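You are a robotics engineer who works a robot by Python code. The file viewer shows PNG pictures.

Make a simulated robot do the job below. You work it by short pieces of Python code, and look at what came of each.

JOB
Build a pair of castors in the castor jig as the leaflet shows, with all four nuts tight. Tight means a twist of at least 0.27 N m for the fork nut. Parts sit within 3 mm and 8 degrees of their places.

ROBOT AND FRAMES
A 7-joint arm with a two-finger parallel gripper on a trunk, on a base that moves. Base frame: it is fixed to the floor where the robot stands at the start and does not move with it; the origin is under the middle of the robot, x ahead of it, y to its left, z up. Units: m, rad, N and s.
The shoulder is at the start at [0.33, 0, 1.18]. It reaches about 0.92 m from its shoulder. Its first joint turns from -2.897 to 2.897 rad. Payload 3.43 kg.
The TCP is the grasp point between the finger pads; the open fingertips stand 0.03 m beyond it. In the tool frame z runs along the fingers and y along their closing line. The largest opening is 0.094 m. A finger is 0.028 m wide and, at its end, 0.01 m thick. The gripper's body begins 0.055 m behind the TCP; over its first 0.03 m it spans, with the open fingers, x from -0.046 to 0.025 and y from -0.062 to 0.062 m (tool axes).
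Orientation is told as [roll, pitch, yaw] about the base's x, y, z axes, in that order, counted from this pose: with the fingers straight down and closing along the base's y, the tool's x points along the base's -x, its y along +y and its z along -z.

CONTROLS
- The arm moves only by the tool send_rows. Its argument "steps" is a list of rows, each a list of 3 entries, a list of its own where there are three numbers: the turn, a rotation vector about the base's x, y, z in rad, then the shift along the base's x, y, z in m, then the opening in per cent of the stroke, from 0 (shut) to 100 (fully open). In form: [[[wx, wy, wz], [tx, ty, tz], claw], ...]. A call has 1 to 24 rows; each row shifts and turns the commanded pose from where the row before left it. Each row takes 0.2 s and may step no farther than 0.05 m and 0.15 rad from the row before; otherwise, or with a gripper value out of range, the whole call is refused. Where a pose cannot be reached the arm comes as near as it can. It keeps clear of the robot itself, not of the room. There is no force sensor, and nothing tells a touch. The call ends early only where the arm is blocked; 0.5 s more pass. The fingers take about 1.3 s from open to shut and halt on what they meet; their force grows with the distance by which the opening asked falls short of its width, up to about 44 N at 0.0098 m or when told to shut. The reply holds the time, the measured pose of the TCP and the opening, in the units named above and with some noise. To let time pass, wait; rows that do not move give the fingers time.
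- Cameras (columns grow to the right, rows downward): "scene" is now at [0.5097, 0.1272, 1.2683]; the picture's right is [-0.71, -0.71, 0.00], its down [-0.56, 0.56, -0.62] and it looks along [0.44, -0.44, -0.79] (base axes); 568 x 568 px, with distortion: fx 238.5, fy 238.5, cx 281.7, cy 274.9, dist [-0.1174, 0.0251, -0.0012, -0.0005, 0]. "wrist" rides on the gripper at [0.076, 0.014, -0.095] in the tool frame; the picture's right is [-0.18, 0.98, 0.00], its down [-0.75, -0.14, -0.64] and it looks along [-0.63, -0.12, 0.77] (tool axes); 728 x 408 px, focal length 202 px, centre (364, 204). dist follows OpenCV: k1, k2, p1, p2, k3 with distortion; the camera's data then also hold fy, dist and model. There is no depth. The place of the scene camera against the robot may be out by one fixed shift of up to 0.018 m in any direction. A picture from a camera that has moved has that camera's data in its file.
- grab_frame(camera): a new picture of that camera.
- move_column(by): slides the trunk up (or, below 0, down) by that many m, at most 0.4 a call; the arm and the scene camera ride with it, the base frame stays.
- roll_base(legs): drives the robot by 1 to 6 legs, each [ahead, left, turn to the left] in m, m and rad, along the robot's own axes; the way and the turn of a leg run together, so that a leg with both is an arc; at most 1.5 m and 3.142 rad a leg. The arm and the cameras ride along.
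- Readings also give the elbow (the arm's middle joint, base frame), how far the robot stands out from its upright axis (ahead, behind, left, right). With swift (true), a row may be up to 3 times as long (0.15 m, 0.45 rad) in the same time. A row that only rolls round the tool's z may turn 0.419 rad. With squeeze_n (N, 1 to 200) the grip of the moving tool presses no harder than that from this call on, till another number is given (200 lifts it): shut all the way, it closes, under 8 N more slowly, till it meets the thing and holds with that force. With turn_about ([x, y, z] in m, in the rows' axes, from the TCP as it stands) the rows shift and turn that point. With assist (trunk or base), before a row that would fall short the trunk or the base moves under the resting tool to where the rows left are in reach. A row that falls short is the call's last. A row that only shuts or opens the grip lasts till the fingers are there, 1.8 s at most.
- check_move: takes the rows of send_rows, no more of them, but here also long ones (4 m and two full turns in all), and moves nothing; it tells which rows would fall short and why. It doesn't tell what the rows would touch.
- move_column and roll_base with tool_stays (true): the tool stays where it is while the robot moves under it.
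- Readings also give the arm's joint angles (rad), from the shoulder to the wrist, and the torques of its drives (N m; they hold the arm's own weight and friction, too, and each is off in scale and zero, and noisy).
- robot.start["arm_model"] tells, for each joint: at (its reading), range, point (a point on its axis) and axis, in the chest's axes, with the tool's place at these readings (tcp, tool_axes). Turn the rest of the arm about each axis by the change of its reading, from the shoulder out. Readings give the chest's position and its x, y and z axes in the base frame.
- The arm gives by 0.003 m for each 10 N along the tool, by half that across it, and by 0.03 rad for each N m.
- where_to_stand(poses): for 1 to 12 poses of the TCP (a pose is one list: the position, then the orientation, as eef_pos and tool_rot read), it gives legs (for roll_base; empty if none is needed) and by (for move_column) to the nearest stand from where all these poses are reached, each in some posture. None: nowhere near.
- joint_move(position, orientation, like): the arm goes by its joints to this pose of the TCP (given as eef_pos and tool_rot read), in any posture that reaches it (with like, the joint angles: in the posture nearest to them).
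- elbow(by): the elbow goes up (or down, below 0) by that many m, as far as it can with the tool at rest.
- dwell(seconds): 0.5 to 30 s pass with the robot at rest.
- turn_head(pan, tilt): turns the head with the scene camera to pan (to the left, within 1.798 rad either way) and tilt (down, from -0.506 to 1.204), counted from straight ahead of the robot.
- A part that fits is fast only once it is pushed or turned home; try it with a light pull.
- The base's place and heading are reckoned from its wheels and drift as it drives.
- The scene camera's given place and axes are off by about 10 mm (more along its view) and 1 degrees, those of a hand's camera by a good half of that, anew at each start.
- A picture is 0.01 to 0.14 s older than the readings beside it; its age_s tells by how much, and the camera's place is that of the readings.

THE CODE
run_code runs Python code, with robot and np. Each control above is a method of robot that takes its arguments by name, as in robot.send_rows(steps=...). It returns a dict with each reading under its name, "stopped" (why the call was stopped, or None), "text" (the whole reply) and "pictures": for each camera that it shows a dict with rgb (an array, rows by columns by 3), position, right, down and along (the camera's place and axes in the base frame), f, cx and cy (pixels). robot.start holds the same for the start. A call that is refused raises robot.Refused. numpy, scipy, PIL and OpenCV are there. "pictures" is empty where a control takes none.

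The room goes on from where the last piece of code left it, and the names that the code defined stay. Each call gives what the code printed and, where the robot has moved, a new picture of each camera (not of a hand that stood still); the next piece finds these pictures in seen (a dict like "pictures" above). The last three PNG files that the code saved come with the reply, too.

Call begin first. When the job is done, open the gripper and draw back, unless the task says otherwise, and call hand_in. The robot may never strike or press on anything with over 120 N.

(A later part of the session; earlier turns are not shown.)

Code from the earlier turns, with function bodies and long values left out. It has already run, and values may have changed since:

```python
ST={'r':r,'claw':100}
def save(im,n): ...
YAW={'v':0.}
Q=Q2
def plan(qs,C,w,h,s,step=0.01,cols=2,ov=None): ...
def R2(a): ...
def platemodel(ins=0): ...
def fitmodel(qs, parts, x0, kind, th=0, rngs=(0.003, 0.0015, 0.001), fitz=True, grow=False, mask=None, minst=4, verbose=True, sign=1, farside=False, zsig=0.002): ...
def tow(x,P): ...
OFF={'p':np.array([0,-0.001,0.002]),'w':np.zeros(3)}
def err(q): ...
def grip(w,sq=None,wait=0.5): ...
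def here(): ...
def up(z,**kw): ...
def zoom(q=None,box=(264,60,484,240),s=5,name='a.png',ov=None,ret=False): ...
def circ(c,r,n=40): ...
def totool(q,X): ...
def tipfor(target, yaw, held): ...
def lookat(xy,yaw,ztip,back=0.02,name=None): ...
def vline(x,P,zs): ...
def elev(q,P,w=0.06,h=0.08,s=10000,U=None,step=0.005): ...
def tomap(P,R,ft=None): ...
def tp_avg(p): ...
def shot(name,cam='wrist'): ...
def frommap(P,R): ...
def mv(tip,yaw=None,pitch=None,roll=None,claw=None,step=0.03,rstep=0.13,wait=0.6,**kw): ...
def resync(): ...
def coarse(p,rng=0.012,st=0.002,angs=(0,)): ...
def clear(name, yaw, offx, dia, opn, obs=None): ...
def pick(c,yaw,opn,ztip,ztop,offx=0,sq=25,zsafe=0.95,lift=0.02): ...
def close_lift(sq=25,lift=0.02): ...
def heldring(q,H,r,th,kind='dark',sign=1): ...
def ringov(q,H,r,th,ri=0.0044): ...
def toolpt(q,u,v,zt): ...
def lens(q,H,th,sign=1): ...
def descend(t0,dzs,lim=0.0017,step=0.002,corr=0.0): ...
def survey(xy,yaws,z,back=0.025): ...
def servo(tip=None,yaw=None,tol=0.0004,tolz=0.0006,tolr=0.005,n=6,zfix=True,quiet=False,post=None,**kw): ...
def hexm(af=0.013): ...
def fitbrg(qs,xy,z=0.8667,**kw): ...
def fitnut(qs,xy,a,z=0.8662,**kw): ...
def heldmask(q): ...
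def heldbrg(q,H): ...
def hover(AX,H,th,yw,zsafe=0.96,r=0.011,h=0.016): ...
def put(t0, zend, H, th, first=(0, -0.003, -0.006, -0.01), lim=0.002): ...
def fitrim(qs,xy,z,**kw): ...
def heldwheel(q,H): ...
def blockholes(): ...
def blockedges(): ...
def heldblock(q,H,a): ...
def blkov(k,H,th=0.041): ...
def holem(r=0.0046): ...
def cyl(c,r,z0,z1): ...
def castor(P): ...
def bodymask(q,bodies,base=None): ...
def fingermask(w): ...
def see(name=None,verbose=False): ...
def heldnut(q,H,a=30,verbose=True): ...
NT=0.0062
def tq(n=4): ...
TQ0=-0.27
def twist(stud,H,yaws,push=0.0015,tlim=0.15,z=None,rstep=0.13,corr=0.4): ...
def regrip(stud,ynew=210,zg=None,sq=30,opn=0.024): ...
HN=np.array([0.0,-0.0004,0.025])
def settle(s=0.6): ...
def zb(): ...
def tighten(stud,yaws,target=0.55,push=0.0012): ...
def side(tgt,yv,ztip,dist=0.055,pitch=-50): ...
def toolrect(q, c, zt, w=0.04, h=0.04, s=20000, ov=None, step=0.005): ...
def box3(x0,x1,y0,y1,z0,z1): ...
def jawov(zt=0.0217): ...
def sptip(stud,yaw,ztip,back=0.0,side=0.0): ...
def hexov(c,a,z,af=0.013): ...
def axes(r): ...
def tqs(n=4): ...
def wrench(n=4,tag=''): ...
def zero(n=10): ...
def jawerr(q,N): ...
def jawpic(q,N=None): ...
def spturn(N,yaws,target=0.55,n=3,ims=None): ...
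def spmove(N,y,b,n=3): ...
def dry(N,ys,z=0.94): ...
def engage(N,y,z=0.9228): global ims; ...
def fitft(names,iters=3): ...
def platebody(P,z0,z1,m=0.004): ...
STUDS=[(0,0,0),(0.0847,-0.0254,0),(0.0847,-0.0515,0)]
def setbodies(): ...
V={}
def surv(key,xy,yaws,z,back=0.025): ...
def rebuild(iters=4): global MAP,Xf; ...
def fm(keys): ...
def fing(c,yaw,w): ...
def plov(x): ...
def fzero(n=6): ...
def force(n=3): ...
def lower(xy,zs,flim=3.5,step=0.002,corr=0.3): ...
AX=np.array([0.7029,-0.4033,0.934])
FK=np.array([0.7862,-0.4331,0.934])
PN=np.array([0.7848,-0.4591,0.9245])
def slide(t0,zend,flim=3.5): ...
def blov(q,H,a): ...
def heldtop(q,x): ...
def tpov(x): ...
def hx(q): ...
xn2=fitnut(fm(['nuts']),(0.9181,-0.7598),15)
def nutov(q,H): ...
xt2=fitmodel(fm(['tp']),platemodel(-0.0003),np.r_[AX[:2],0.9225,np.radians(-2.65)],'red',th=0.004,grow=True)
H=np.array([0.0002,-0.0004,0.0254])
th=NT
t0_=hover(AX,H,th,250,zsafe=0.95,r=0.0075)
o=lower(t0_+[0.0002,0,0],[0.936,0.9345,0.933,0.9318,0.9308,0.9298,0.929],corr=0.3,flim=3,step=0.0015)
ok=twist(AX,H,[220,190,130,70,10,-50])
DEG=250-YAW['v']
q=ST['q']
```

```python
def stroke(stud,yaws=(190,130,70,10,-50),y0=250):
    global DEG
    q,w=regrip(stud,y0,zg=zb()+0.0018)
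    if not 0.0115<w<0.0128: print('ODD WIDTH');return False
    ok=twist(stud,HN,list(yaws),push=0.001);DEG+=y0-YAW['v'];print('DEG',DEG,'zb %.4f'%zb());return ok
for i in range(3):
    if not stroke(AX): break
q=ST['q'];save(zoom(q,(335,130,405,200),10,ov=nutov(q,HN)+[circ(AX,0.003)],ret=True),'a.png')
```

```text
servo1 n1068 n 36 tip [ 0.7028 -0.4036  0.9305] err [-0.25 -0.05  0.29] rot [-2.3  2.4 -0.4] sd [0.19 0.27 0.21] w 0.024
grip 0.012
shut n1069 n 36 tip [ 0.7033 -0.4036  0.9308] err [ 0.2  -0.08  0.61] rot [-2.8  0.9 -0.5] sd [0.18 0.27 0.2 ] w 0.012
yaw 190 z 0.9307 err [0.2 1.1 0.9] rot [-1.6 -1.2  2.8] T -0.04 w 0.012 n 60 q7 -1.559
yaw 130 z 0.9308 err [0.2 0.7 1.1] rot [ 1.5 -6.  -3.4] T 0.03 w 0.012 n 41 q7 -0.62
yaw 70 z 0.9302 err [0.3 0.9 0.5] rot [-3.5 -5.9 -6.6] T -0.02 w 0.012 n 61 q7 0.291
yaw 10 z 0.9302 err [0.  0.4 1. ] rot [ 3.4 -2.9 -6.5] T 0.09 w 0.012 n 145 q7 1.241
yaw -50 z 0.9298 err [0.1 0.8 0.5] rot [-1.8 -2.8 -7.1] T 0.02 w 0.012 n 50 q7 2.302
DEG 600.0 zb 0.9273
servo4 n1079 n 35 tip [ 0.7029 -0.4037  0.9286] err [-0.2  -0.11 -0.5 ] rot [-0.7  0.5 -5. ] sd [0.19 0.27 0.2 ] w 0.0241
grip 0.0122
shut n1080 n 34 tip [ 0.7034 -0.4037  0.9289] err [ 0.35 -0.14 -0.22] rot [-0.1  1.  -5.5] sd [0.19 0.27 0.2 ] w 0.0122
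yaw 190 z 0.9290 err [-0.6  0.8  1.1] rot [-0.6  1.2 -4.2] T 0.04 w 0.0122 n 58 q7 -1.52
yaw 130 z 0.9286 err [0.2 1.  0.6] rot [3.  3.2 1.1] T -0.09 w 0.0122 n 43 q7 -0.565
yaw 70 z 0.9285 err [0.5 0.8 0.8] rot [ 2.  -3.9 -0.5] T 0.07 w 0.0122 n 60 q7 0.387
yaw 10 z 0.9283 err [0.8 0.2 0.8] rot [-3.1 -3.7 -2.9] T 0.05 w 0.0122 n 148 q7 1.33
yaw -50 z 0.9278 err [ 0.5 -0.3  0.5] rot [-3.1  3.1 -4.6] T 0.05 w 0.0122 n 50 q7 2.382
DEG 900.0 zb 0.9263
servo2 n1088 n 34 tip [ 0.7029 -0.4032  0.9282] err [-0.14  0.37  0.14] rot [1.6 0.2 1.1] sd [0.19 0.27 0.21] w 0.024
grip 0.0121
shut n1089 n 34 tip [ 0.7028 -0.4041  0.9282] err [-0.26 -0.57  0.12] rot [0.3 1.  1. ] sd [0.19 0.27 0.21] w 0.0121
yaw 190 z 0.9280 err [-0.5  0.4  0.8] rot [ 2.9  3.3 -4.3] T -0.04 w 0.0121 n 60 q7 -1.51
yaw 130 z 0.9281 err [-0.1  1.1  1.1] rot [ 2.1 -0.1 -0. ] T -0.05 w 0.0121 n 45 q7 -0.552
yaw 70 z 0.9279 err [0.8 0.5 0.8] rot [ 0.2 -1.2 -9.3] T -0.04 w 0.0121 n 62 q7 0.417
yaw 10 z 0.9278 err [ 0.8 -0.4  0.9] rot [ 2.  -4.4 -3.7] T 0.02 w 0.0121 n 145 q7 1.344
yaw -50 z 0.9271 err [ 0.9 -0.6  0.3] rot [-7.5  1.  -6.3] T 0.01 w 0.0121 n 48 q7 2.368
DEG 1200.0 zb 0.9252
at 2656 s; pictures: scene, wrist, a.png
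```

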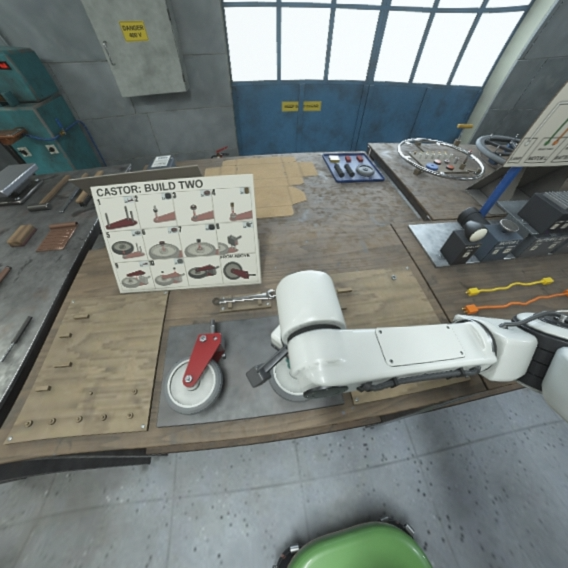

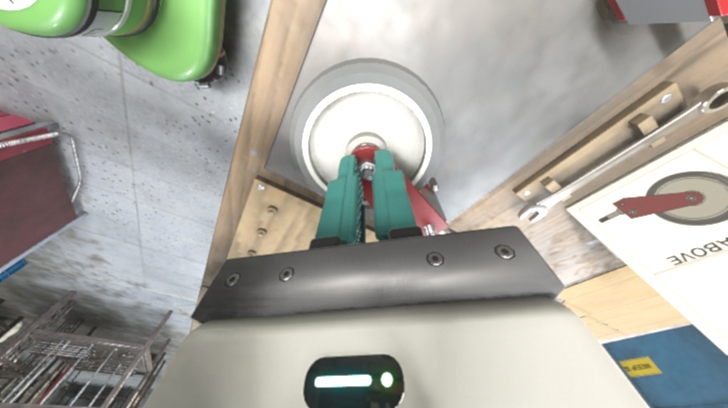

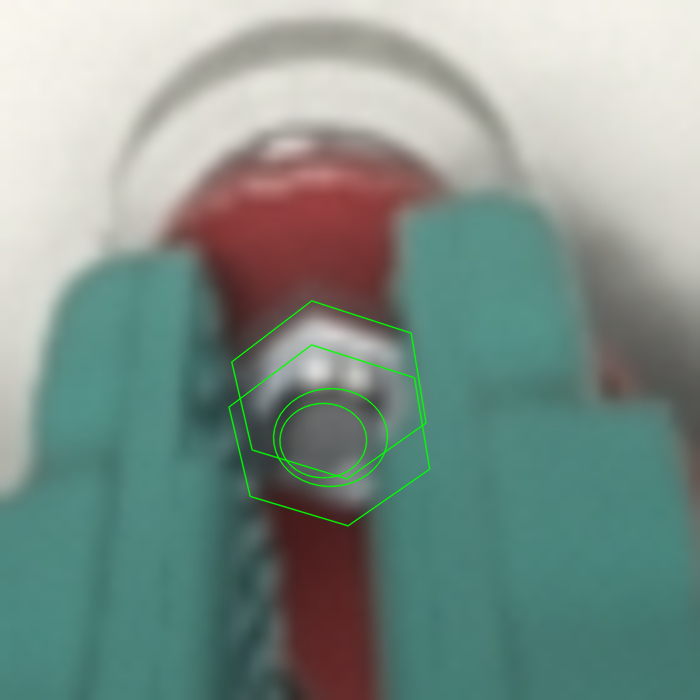

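```python
def snug(stud,y0=250,zg=0.9258,stepdeg=20,tlim=0.17):
    global DEG
    q,w=regrip(stud,y0,zg=zg)
    if not 0.0115<w<0.0128: print('ODD WIDTH');return None
    z=q['tip'][2];hit=False
    for y in np.arange(y0-stepdeg,y0-301,-stepdeg):
        t=tipfor(stud,y,HN);t[2]=z-0.0006-0.00125*(y0-y)/360
        mv(t,y,wait=0,rstep=0.1);T=tq(3)-TQ0;q=see();e,w=err(q)
        print('yaw %.0f z %.4f err'%(y,q['tip'][2]),np.round(e*1e3,1),'rot',np.round(w*1e3,1),'T %.2f'%T,'w',ST['r']['gripper_width'],'n',q['n'])
        OFF['p'][:2]+=0.3*e[:2]*(q['sd'][:2]<0.0004)
        if T>tlim or ST['r']['gripper_width']>0.0127: hit=True;break
    DEG+=y0-YAW['v'];print('DEG',DEG);return hit
hit=snug(AX)
q=ST['q'];save(zoom(q,(335,130,405,200),10,ov=nutov(q,HN)+[circ(AX,0.003)],ret=True),'a.png')
```

```text
servo0 n1095 n 35 tip [ 0.703  -0.4033  0.9261] err [-0.12  0.27  0.31] rot [-3.7 -0.9 -7.6] sd [0.19 0.27 0.22] w 0.0244
grip 0.0122
shut n1096 n 35 tip [ 0.7031 -0.403   0.9256] err [ 0.01  0.5  -0.18] rot [-3.8 -0.3 -8.6] sd [0.19 0.27 0.22] w 0.0122
yaw 230 z 0.9256 err [0.1 0.6 0.7] rot [-2.  -0.4 -8.9] T 0.01 w 0.0122 n 47
yaw 210 z 0.9253 err [ 0.2 -0.1  0.5] rot [  0.1  -0.4 -10.4] T 0.00 w 0.0122 n 73
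yaw 190 z 0.9254 err [0.1 0.2 0.6] rot [ 0.3 -1.9 -7.4] T 0.05 w 0.0122 n 60
yaw 170 z 0.9254 err [0.2 0.3 0.7] rot [-2.5 -3.4 -9. ] T 0.07 w 0.0122 n 55
yaw 150 z 0.9254 err [0.2 0.4 0.7] rot [-2.6 -0.4 -9.3] T 0.01 w 0.0122 n 58
yaw 130 z 0.9252 err [0.1 0.1 0.6] rot [ 2.4 -6.4 -8.9] T 0.01 w 0.0122 n 39
yaw 110 z 0.9254 err [ 0.  -0.2  0.9] rot [ 0.4 -4.  -7.1] T 0.01 w 0.0122 n 33
yaw 90 z 0.9250 err [0.2 0.2 0.6] rot [-2.  -0.9 -4.2] T 0.00 w 0.0122 n 68
yaw 70 z 0.9249 err [ 0.  -0.3  0.6] rot [-1.9 -4.3 -3.3] T 0.02 w 0.0122 n 63
yaw 50 z 0.9250 err [0.1 0.1 0.7] rot [-2.9 -2.6 -6.6] T 0.04 w 0.0122 n 70
yaw 30 z 0.9248 err [0.  0.6 0.6] rot [-1.7 -0.3 -0.5] T 0.10 w 0.0122 n 91
yaw 10 z 0.9251 err [-0.4  0.7  0.9] rot [2.4 4.1 2.7] T 0.22 w 0.0131 n 142
DEG 1440.0
at 2703 s; pictures: scene, wrist, a.png
```

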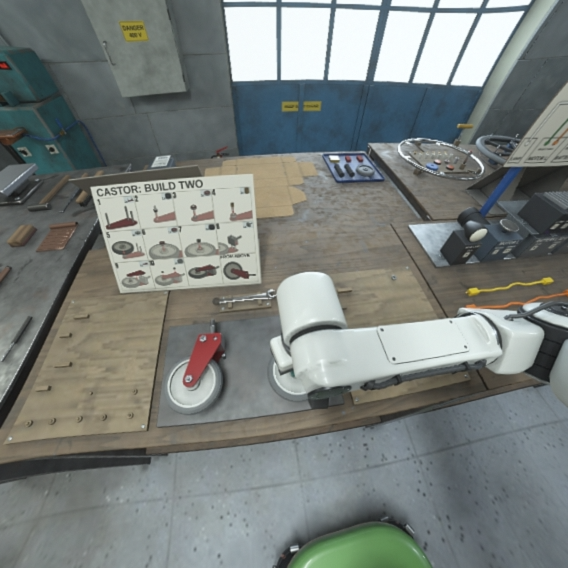

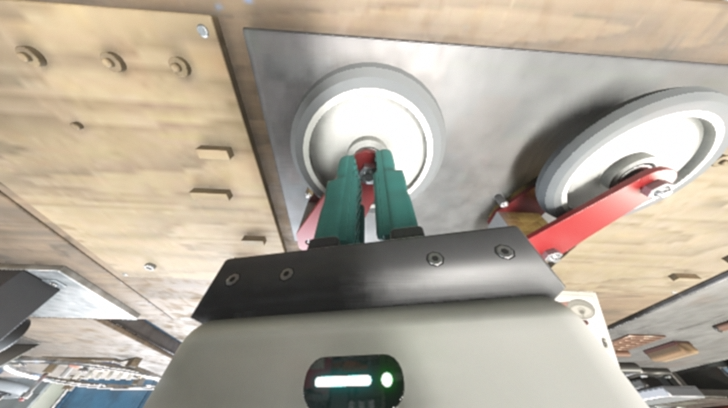

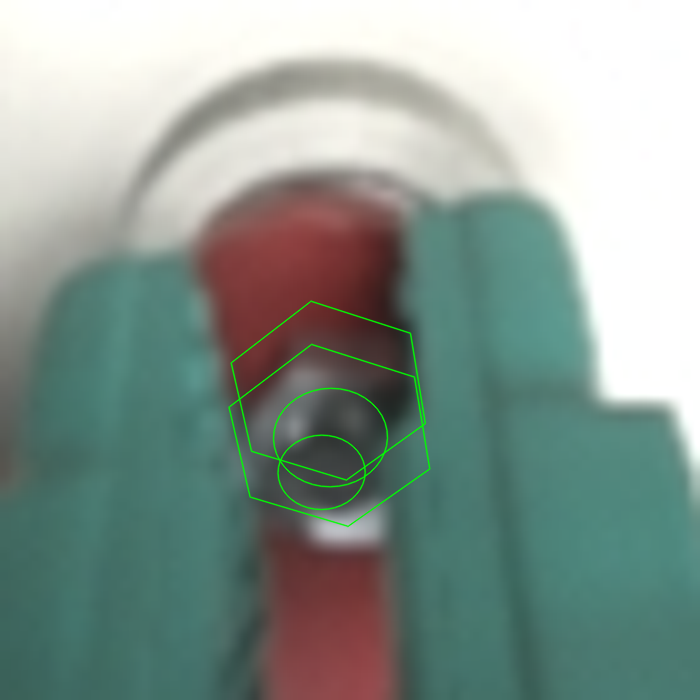

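```python
mv(here()+[0,0,0.0006],wait=0);grip(0.025);up(0.96,step=0.01,wait=0)
y2=np.degrees(xn2[3])+30;print(y2)
mv([xn2[0],xn2[1],0.96],y2,wait=0)
q0=pick(xn2[:2],y2,0.025,0.8613,0.8662)
q1,q2=close_lift(30)
H=totool(q1,[*xn2[:2],0.8662])[0];print(H);H[1]=-0.0004
save(np.hstack([zoom(k,(335,130,405,200),10,ov=nutov(k,H),ret=True) for k in (q1,q2)]),'b.png')
if 0.0115<ST['r']['gripper_width']<0.0128:
    up(0.96,step=0.02,wait=0);mv([0.80,-0.52,0.96],140,wait=0)
    t0_=hover(FK,H,NT,250,r=0.0075);print(t0_,ST['r']['joint angles'])
```

```text
grip 0.0252
44.66988539850399
servo0 n1109 n 91 tip [ 0.918  -0.7595  0.8861] err [-0.22  0.45 -0.09] rot [ 1.5 -2.6 -3.2] sd [0.07 0.09 0.07] w 0.0252
servo3 n1113 n 85 tip [ 0.9189 -0.7595  0.8703] err [0.76 0.47 0.12] rot [ 0.9 -1.8 -2.8] sd [0.07 0.1  0.07] w 0.0252
servo1 n1115 n 74 tip [ 0.9179 -0.76    0.8611] err [-0.27 -0.04 -0.17] rot [ 0.7 -2.8 -3.2] sd [0.08 0.11 0.08] w 0.0252
grip 0.0127
shut n1116 n 75 tip [ 0.9181 -0.76    0.8609] err [-0.12 -0.04 -0.44] rot [ 0.9 -2.4 -3.3] sd [0.07 0.11 0.08] w 0.0127
lifted n1117 n 99 tip [ 0.9173 -0.76    0.8814] err [-0.88 -0.    0.13] rot [ 1.4 -2.2 -3.3] sd [0.07 0.09 0.07] w 0.0127
[-0.0001 -0.0001  0.0247]
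servo2 n1120 n 129 tip [ 0.7869 -0.4327  0.9513] err [ 0.42 -0.08  0.48] rot [-2.1 -0.5 -3.1] sd [0.1  0.18 0.24] w 0.0127
servo3 n1124 n 137 tip [ 0.7867 -0.4324  0.938 ] err [0.17 0.22 0.12] rot [-1.5 -2.  -2.1] sd [0.09 0.15 0.15] w 0.0127
[ 0.7865 -0.4326  0.9349] [0.641, 1.515, -2.128, 2.056, 1.236, -1.115, -2.852]
at 2741 s; pictures: scene, wrist, b.png, a.png
```

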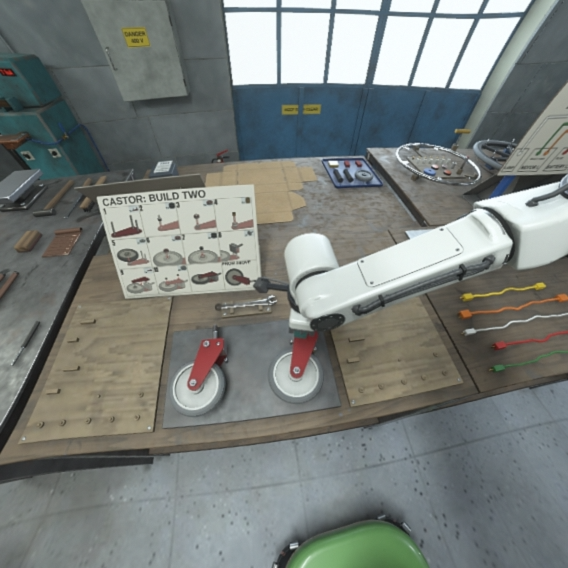

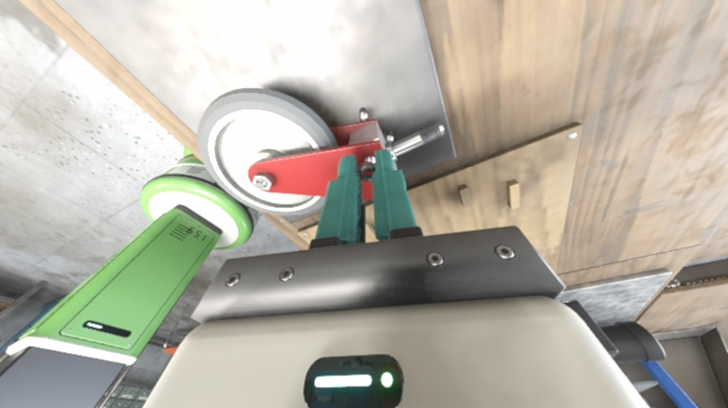

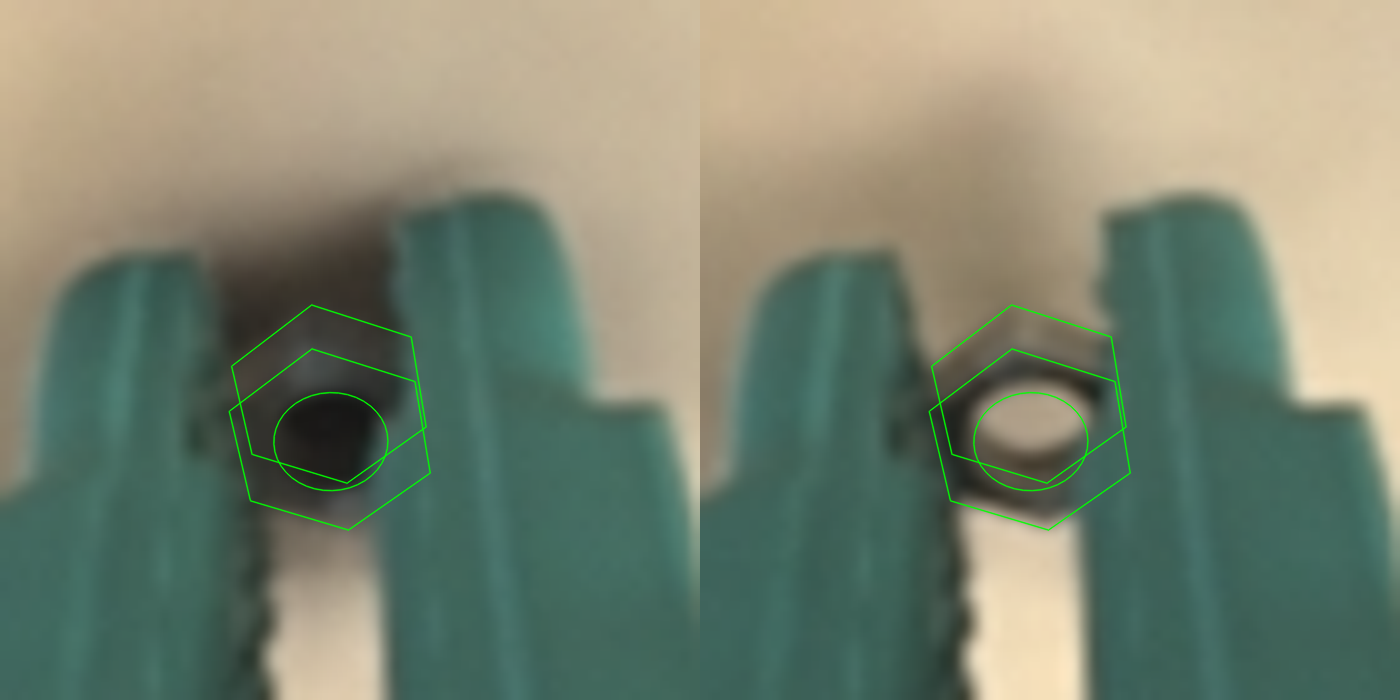

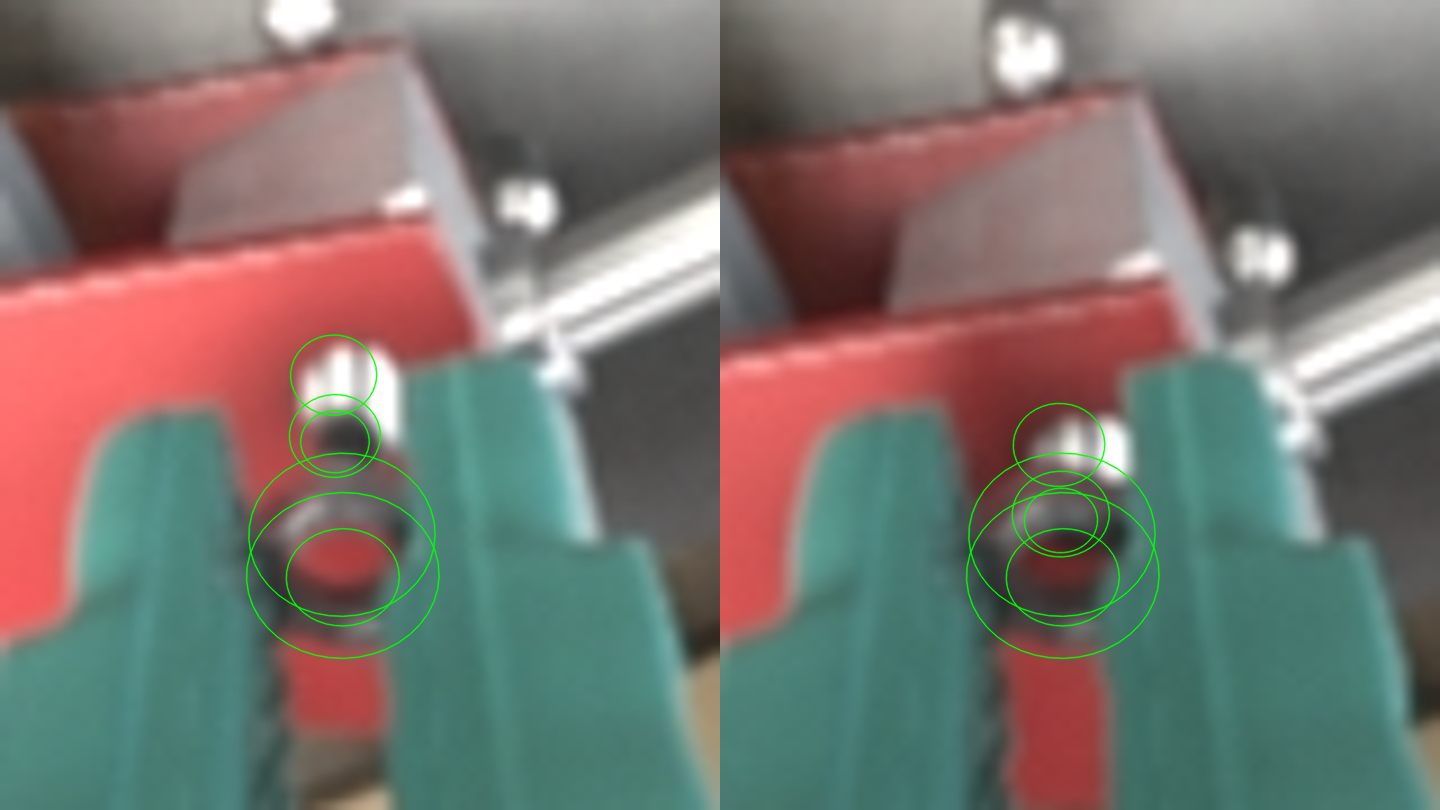

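```python
up(0.957,step=0.01,wait=0)
V['fk3']=[q['name'] for q in survey(FK,[230,170,110,40],0.957,back=0.05)]
xt3=fitmodel(fm(['fk3']),platemodel(-0.0003),xt2[:4],'red',th=0.004,grow=True);print(tow(xt3[:4],STUDS),tow(xt2[:4],STUDS))
qs=[Q[k] for k in V['fk3']]
save(np.vstack([plan(qs,c,0.02,0.016,17000,0.005,cols=4,ov=[circ(c,0.003)]) for c in (FK,PN)]),'a.png')
H2_=H+[0.0005,0,0.0003]
save(np.hstack([zoom(k,(345,145,395,195),8,ov=nutov(k,H2_),ret=True) for k in qs]),'b.png')
```

```text
n1125 n 79 tip [ 0.7541 -0.4699  0.9571] err [0.14 1.01 0.05] rot [1.7 2.2 5.5] sd [0.12 0.17 0.18] w 0.0127
 n1126 n 86 tip [ 0.7377 -0.4233  0.9576] err [0.87 0.64 0.57] rot [5.1 0.6 1.1] sd [0.12 0.15 0.08] w 0.0127
 n1127 n 43 tip [ 0.7696 -0.385   0.9569] err [ 0.61  0.65 -0.14] rot [-0.4 -1.6  0.7] sd [0.16 0.21 0.27] w 0.0127
 n1128 n 161 tip [ 0.8239 -0.3992  0.9574] err [-0.55  1.3   0.44] rot [-0.1 -5.   2. ] sd [0.1  0.13 0.1 ] w 0.0127
fit [ 0.7043 -0.4033  0.9221] ang -3.82 grow 0.41 n 324 med 0.21 parts [-0.05, 0.12, 0.01, -0.02, 0.07]
[[ 0.7043 -0.4033  0.9221]
 [ 0.7871 -0.4343  0.9221]
 [ 0.7854 -0.4603  0.9221]] [[ 0.7028 -0.4039  0.9228]
 [ 0.7861 -0.4335  0.9228]
 [ 0.7848 -0.4596  0.9228]]
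at 2753 s; pictures: scene, wrist, a.png, b.png
```

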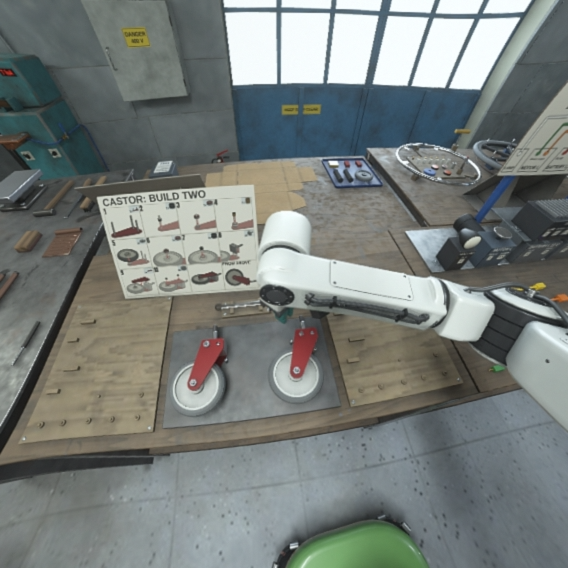

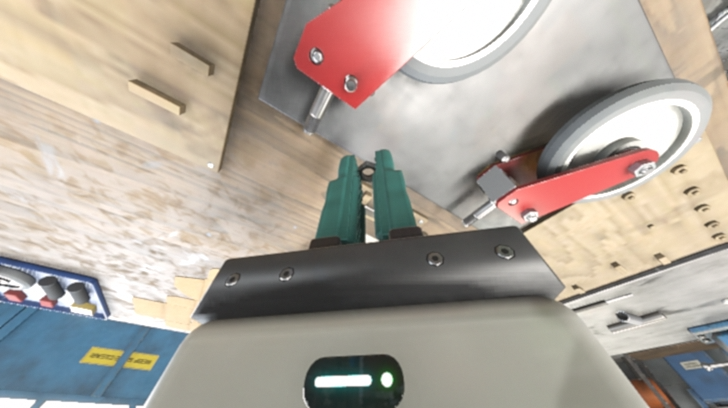

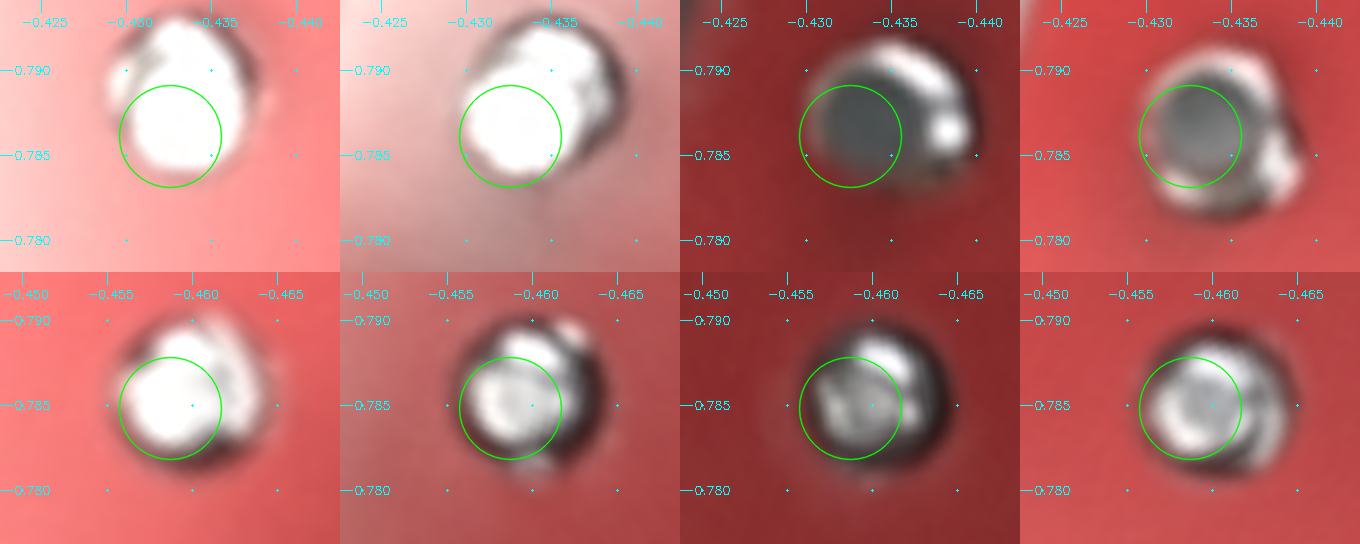

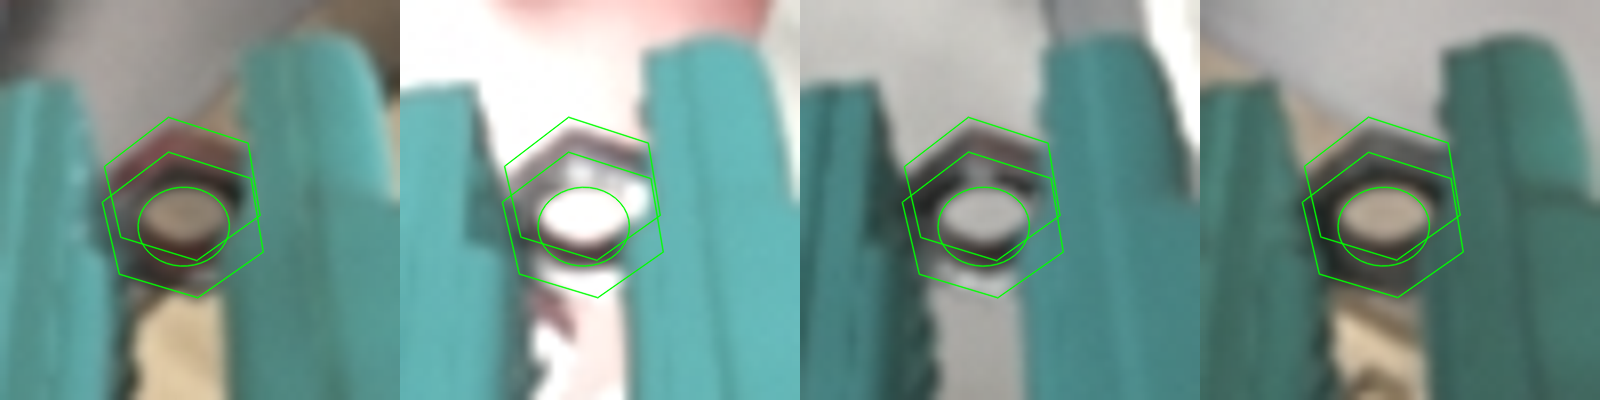

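```python
FK[:2]=(0.7870,-0.4335);AX[:2]=(0.7040,-0.4030);H=np.array([0.0002,-0.0003,0.0247])
t0_=hover(FK,H,NT,230,zsafe=0.957,r=0.0075);print(t0_,ST['r']['joint angles'])
fzero(5)
o=lower(t0_,[0.9355,0.934,0.9325,0.9312,0.9302,0.9292,0.9284],corr=0.3,flim=3,step=0.0015)
save(zoom(o[-1],(335,130,405,200),10,ov=nutov(o[-1],H)+[circ(FK,0.003)],ret=True),'b.png')
if o[-1]['tip'][2]<0.9312:
    ZB0=o[-1]['tip'][2]-0.0009;DEG=0
    ok=twist(FK,H,[200,170,110,50,-10,-70]);DEG=230-YAW['v'];print(ok,DEG,zb(),ST['r']['elbow'])
    q=ST['q'];save(zoom(q,(335,130,405,200),10,ov=nutov(q,H)+[circ(FK,0.003)],ret=True),'c.png')
```

```text
servo2 n1131 n 101 tip [ 0.787  -0.4342  0.9513] err [-0.06 -0.4   0.38] rot [ 1.8  2.8 -1.9] sd [0.1  0.15 0.16] w 0.0127
servo5 n1137 n 93 tip [ 0.7872 -0.4344  0.938 ] err [ 0.05 -0.51  0.08] rot [ 1.7  3.1 -1.9] sd [0.1  0.15 0.15] w 0.0127
[ 0.7871 -0.4338  0.9349] [0.689, 1.426, -2.059, 2.049, 1.201, -1.216, -2.55]
z 0.9355 tip 0.9356 err [-0.4 -0.2  0.1] rot [ 1.4  2.9 -2.2] F [ 0.4 -0.4 -0.1] n 92
z 0.9340 tip 0.9344 err [-0.2 -0.   0.4] rot [ 1.3  3.4 -2.1] F [-0.3 -0.3  0.4] n 88
z 0.9325 tip 0.9328 err [-0.  -0.2  0.3] rot [ 1.7  2.8 -2.3] F [-0.1  0.  -0. ] n 93
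z 0.9312 tip 0.9315 err [-0.5  0.   0.3] rot [ 1.7  1.2 -2.5] F [-1.  -0.4 -0.5] n 88
z 0.9302 tip 0.9295 err [-0.4  0.1 -0.7] rot [ 1.5  3.4 -2.1] F [ 0.2 -0.6  1. ] n 86
z 0.9292 tip 0.9295 err [0.2 0.2 0.3] rot [ 0.8  5.8 -2.4] F [ 2.4 -1.1 -0.3] n 86
z 0.9284 tip 0.9295 err [0.2 0.2 1.1] rot [ 0.8  3.9 -2.4] F [ 1.1 -0.7 -0.8] n 87
yaw 200 z 0.9295 err [0.2 0.4 1.6] rot [-0.3  0.1  3.2] T 0.06 w 0.0127 n 96 q7 -2.061
yaw 170 z 0.9293 err [0.5 0.4 1.3] rot [-1.9  1.8 -0.5] T -0.01 w 0.0127 n 101 q7 -1.573
yaw 110 z 0.9288 err [ 0.3 -0.3  1. ] rot [-0.2  0.1  0.7] T -0.04 w 0.0127 n 96 q7 -0.62
yaw 50 z 0.9287 err [0.1 0.3 1.4] rot [-3.9 -0.5 -1.4] T -0.04 w 0.0127 n 156 q7 0.312
yaw -10 z 0.9286 err [-0.1  0.4  1.4] rot [-1.7  2.5 -4.3] T -0.05 w 0.0127 n 180 q7 1.319
yaw -70 z 0.9285 err [-0.   0.   1.4] rot [-0.9  1.3 -3.7] T 0.02 w 0.0127 n 89 q7 2.37
True 300.0 0.9275182248338104 [0.5682, -0.6843, 1.1193]
at 2797 s; pictures: scene, wrist, a.png, b.png, c.png
```

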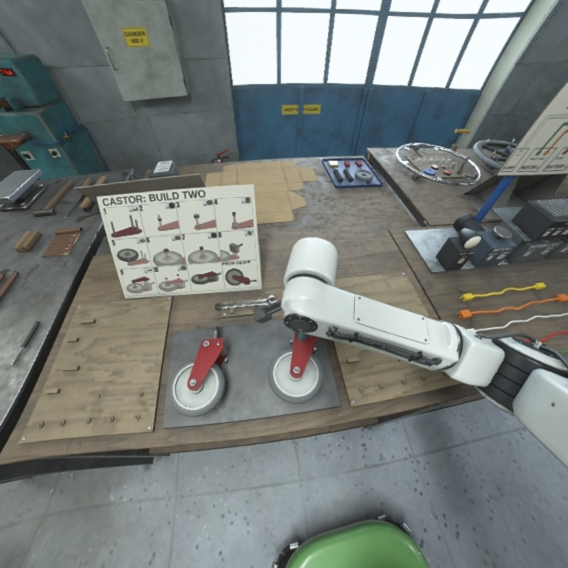

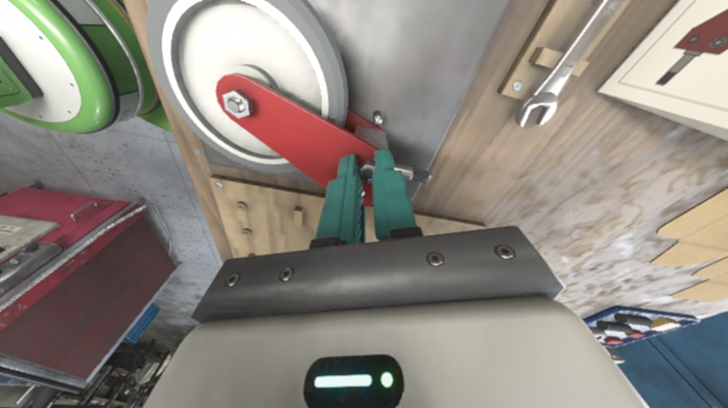

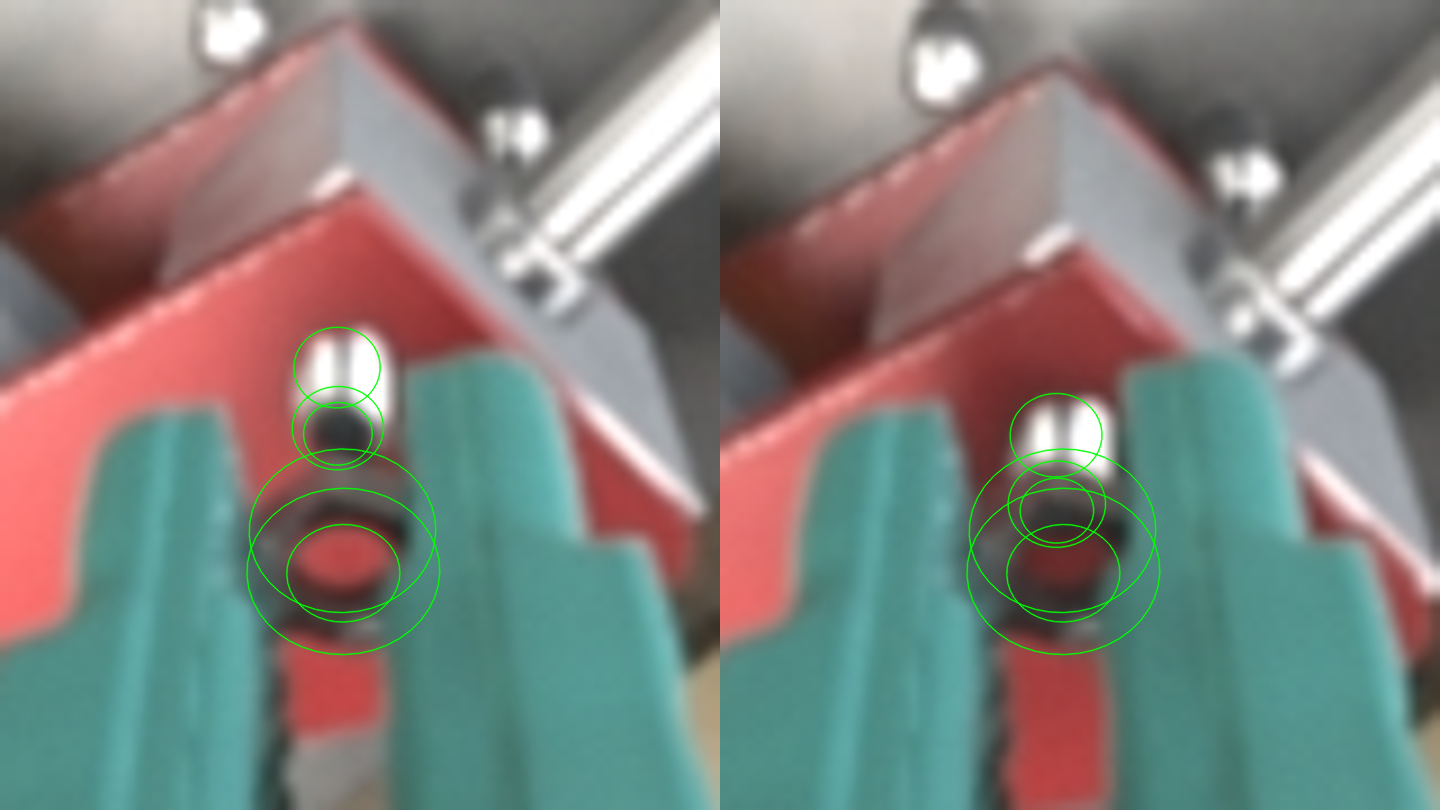

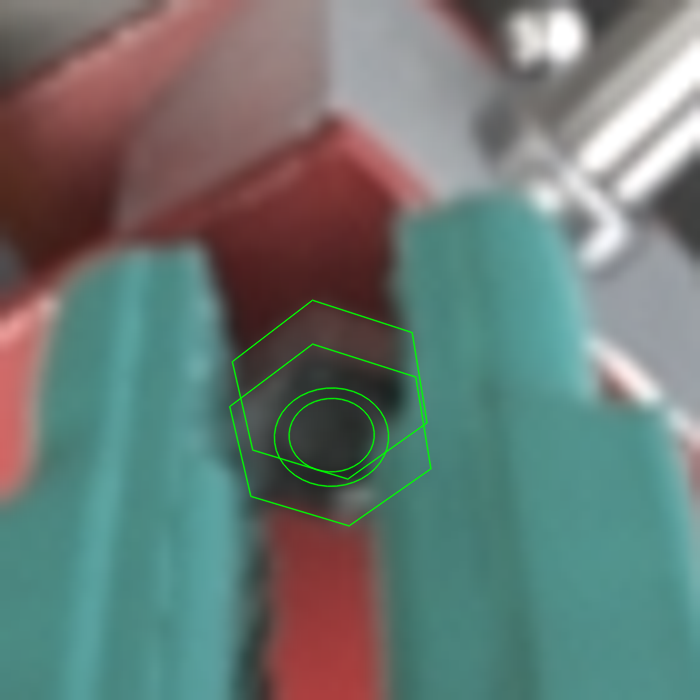

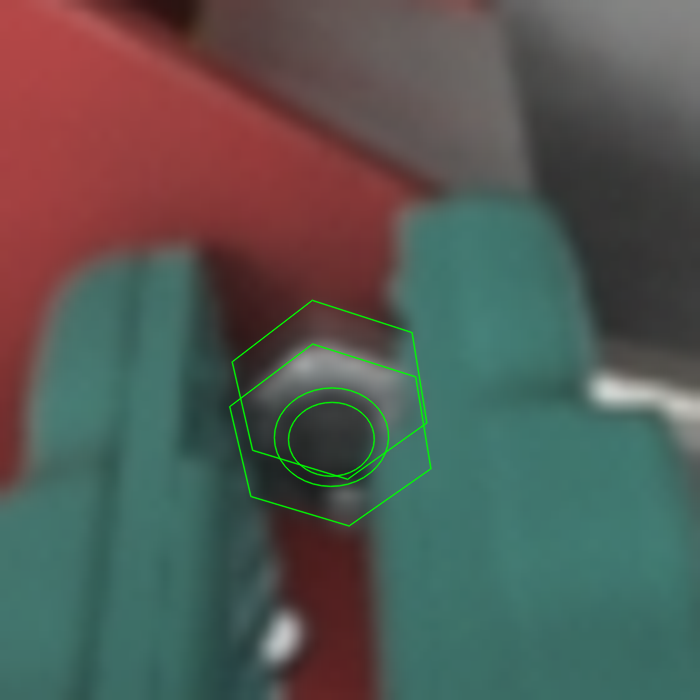

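```python
def stroke(stud,yaws=(170,110,50,-10,-70),y0=230):
    global DEG
    q,w=regrip(stud,y0,zg=zb()+0.0016)
    if not 0.0115<w<0.0131: print('ODD WIDTH');return False
    ok=twist(stud,HN,list(yaws),push=0.001);DEG+=y0-YAW['v'];print('DEG',DEG,'zb %.4f'%zb());return ok
for i in range(3):
    if not stroke(FK): break
q=ST['q'];save(zoom(q,(335,130,405,200),10,ov=nutov(q,HN)+[circ(FK,0.003)],ret=True),'a.png')
```

```text
servo5 n1156 n 88 tip [ 0.7875 -0.4342  0.9293] err [ 0.23 -0.41  0.14] rot [-0.2  1.6 -2.1] sd [0.1  0.15 0.15] w 0.0244
grip 0.0121
shut n1157 n 88 tip [ 0.7874 -0.4339  0.9292] err [ 0.08 -0.17  0.07] rot [-0.3  2.2 -2.1] sd [0.1  0.14 0.14] w 0.0121
yaw 170 z 0.9291 err [0.3 0.2 0.9] rot [-0.4 -1.1 -7.6] T 0.02 w 0.0121 n 100 q7 -1.445
yaw 110 z 0.9287 err [ 0.4 -0.4  0.6] rot [ 4.8 -3.5 -5.4] T 0.02 w 0.0121 n 100 q7 -0.457
yaw 50 z 0.9286 err [0.6 0.2 0.9] rot [-5.3  2.1 -7.3] T 0.03 w 0.0121 n 156 q7 0.524
yaw -10 z 0.9285 err [ 0.1 -0.1  0.9] rot [-2.8  4.  -2.3] T -0.04 w 0.0121 n 180 q7 1.473
yaw -70 z 0.9283 err [-0.  -0.   0.8] rot [ 1.5  4.6 -6.4] T -0.03 w 0.0121 n 88 q7 2.4
DEG 600.0 zb 0.9265
servo5 n1168 n 85 tip [ 0.7876 -0.4332  0.928 ] err [ 0.33  0.57 -0.05] rot [ 1.2  1.  -1.5] sd [0.1  0.15 0.14] w 0.0243
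grip 0.0122
shut n1169 n 85 tip [ 0.7876 -0.4334  0.9286] err [0.32 0.36 0.57] rot [ 2.1  2.8 -1.3] sd [0.1  0.15 0.15] w 0.0122
yaw 170 z 0.9286 err [0.5 0.2 1. ] rot [ 1.7 -1.5 -2.1] T 0.00 w 0.0122 n 99 q7 -1.457
yaw 110 z 0.9285 err [ 0.1 -0.2  0.9] rot [-0.9 -1.5  0.6] T -0.08 w 0.0122 n 97 q7 -0.476
yaw 50 z 0.9281 err [0.2 0.3 0.6] rot [-2.8  1.9  1.3] T 0.00 w 0.0122 n 156 q7 0.492
yaw -10 z 0.9279 err [-0.6  0.7  0.8] rot [ 0.4  2.1 -2.1] T -0.05 w 0.0122 n 180 q7 1.445
yaw -70 z 0.9276 err [-0.1  0.1  0.7] rot [ 0.6  3.8 -5.2] T -0.02 w 0.0122 n 89 q7 2.354
DEG 900.0 zb 0.9254
servo5 n1180 n 82 tip [ 0.7866 -0.434   0.927 ] err [-0.68 -0.28 -0.08] rot [ 1.9 -1.   1.1] sd [0.1  0.15 0.15] w 0.0242
grip 0.012
shut n1181 n 86 tip [ 0.7874 -0.4339  0.927 ] err [ 0.07 -0.15 -0.06] rot [-0.4 -3.2 -0.4] sd [0.1  0.15 0.15] w 0.012
yaw 170 z 0.9270 err [-0.   0.4  1.1] rot [-1.2  3.1 -2.2] T -0.02 w 0.012 n 103 q7 -1.475
yaw 110 z 0.9269 err [0.2 0.1 0.8] rot [ 0.5  3.4 -4.6] T 0.08 w 0.012 n 95 q7 -0.49
yaw 50 z 0.9266 err [0.4 0.1 0.7] rot [-1.   1.8 -5.5] T -0.03 w 0.012 n 151 q7 0.469
yaw -10 z 0.9265 err [ 0.  -0.1  0.9] rot [-0.1  1.2  1.1] T -0.05 w 0.012 n 178 q7 1.401
yaw -70 z 0.9262 err [-0.  -0.   0.7] rot [ 1.3  0.5 -7.7] T 0.03 w 0.012 n 83 q7 2.339
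DEG 1200.0 zb 0.9244
at 2898 s; pictures: scene, wrist, a.png
```

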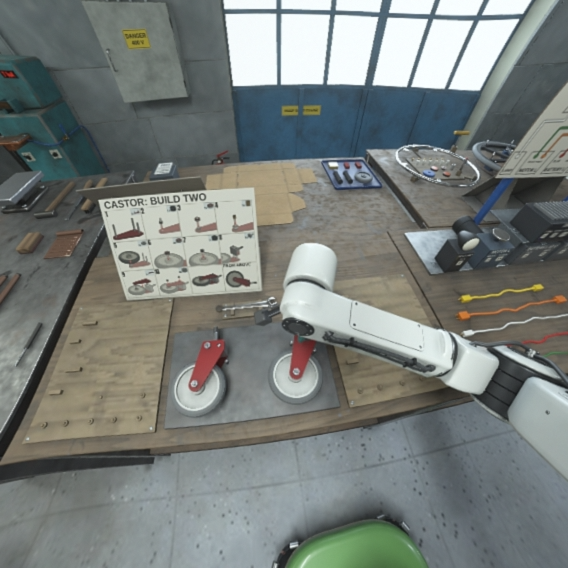

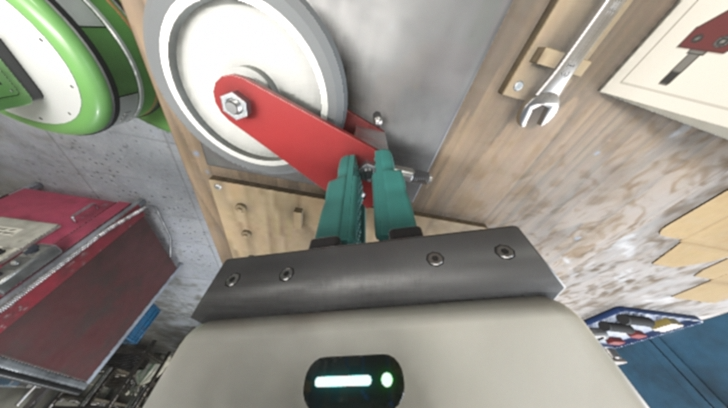

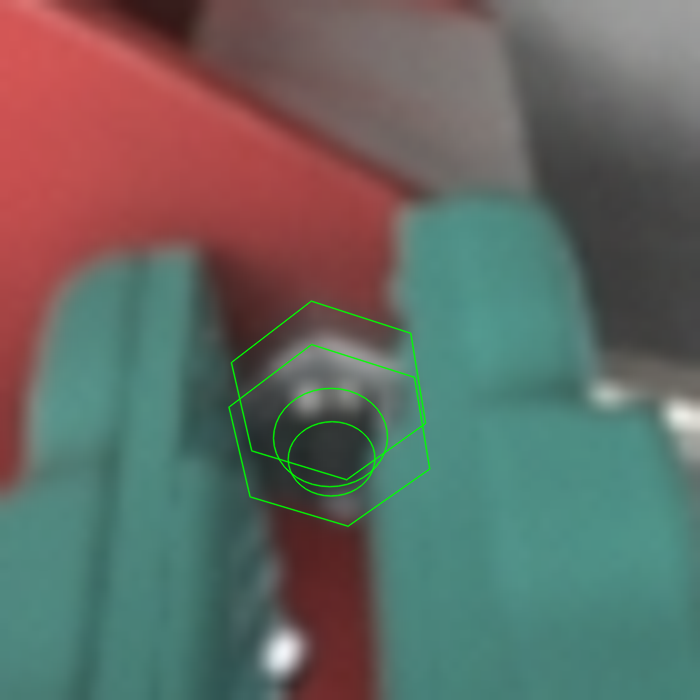

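```python
hit=snug(FK,y0=230,zg=0.9260,stepdeg=20,tlim=0.15)
q=ST['q'];save(zoom(q,(335,130,405,200),10,ov=nutov(q,HN)+[circ(FK,0.003)],ret=True),'a.png')
if hit:
    mv(here()+[0,0,0.0008],wait=0);grip(0.025);up(0.96,step=0.01)
```

```text
servo5 n1192 n 83 tip [ 0.7871 -0.4343  0.9261] err [-0.16 -0.51  0.12] rot [-0.7 -1.7 -0.7] sd [0.1  0.14 0.14] w 0.0239
grip 0.0121
shut n1193 n 83 tip [ 0.7869 -0.4339  0.926 ] err [-0.44 -0.13 -0.01] rot [1.2 4.9 1. ] sd [0.1  0.14 0.14] w 0.0121
yaw 210 z 0.9262 err [-0.1  0.2  0.8] rot [1.5 0.9 1.4] T 0.01 w 0.0121 n 80
yaw 190 z 0.9262 err [-0.4  0.3  0.9] rot [ 1.6 -1.2 -0.7] T -0.02 w 0.0121 n 121
yaw 170 z 0.9261 err [-0.3  0.6  0.9] rot [-0.3 -0.3  3.4] T -0.01 w 0.0121 n 99
yaw 150 z 0.9260 err [0.1 0.4 0.9] rot [ 1.   1.2 -2.6] T -0.01 w 0.0121 n 61
yaw 130 z 0.9260 err [-0.   0.   0.9] rot [1.7 0.4 2.6] T -0.02 w 0.0121 n 33
yaw 110 z 0.9257 err [ 0.3 -0.   0.7] rot [1.9 0.7 2.1] T 0.05 w 0.0121 n 95
yaw 90 z 0.9256 err [0.6 0.3 0.7] rot [-0.2  1.4  2.9] T -0.02 w 0.0121 n 156
yaw 70 z 0.9251 err [0.8 0.1 0.3] rot [-2.1 -0.4 -2. ] T 0.01 w 0.0121 n 175
yaw 50 z 0.9255 err [0.6 0.  0.7] rot [-0.7  1.6  4.3] T 0.01 w 0.0121 n 152
yaw 30 z 0.9255 err [0.6 0.1 0.8] rot [-2.8  0.4  0.5] T 0.03 w 0.0121 n 133
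yaw 10 z 0.9255 err [0.7 0.  0.8] rot [-2.6  4.5 -0.4] T 0.06 w 0.0121 n 144
yaw -10 z 0.9255 err [ 0.4 -0.4  0.9] rot [-1.9 -0.2  2.1] T 0.01 w 0.0121 n 179
yaw -30 z 0.9254 err [ 0.5 -0.4  0.9] rot [-0.9  4.5 -1.4] T 0.08 w 0.0123 n 118
yaw -50 z 0.9255 err [ 0.3 -0.4  1.1] rot [-2.  -0.4  1. ] T 0.10 w 0.0124 n 65
yaw -70 z 0.9255 err [ 0.1 -0.6  1.1] rot [-2.8 -0.9 -0.5] T 0.11 w 0.0125 n 87
DEG 1500.0
at 2959 s; pictures: scene, wrist, a.png
```

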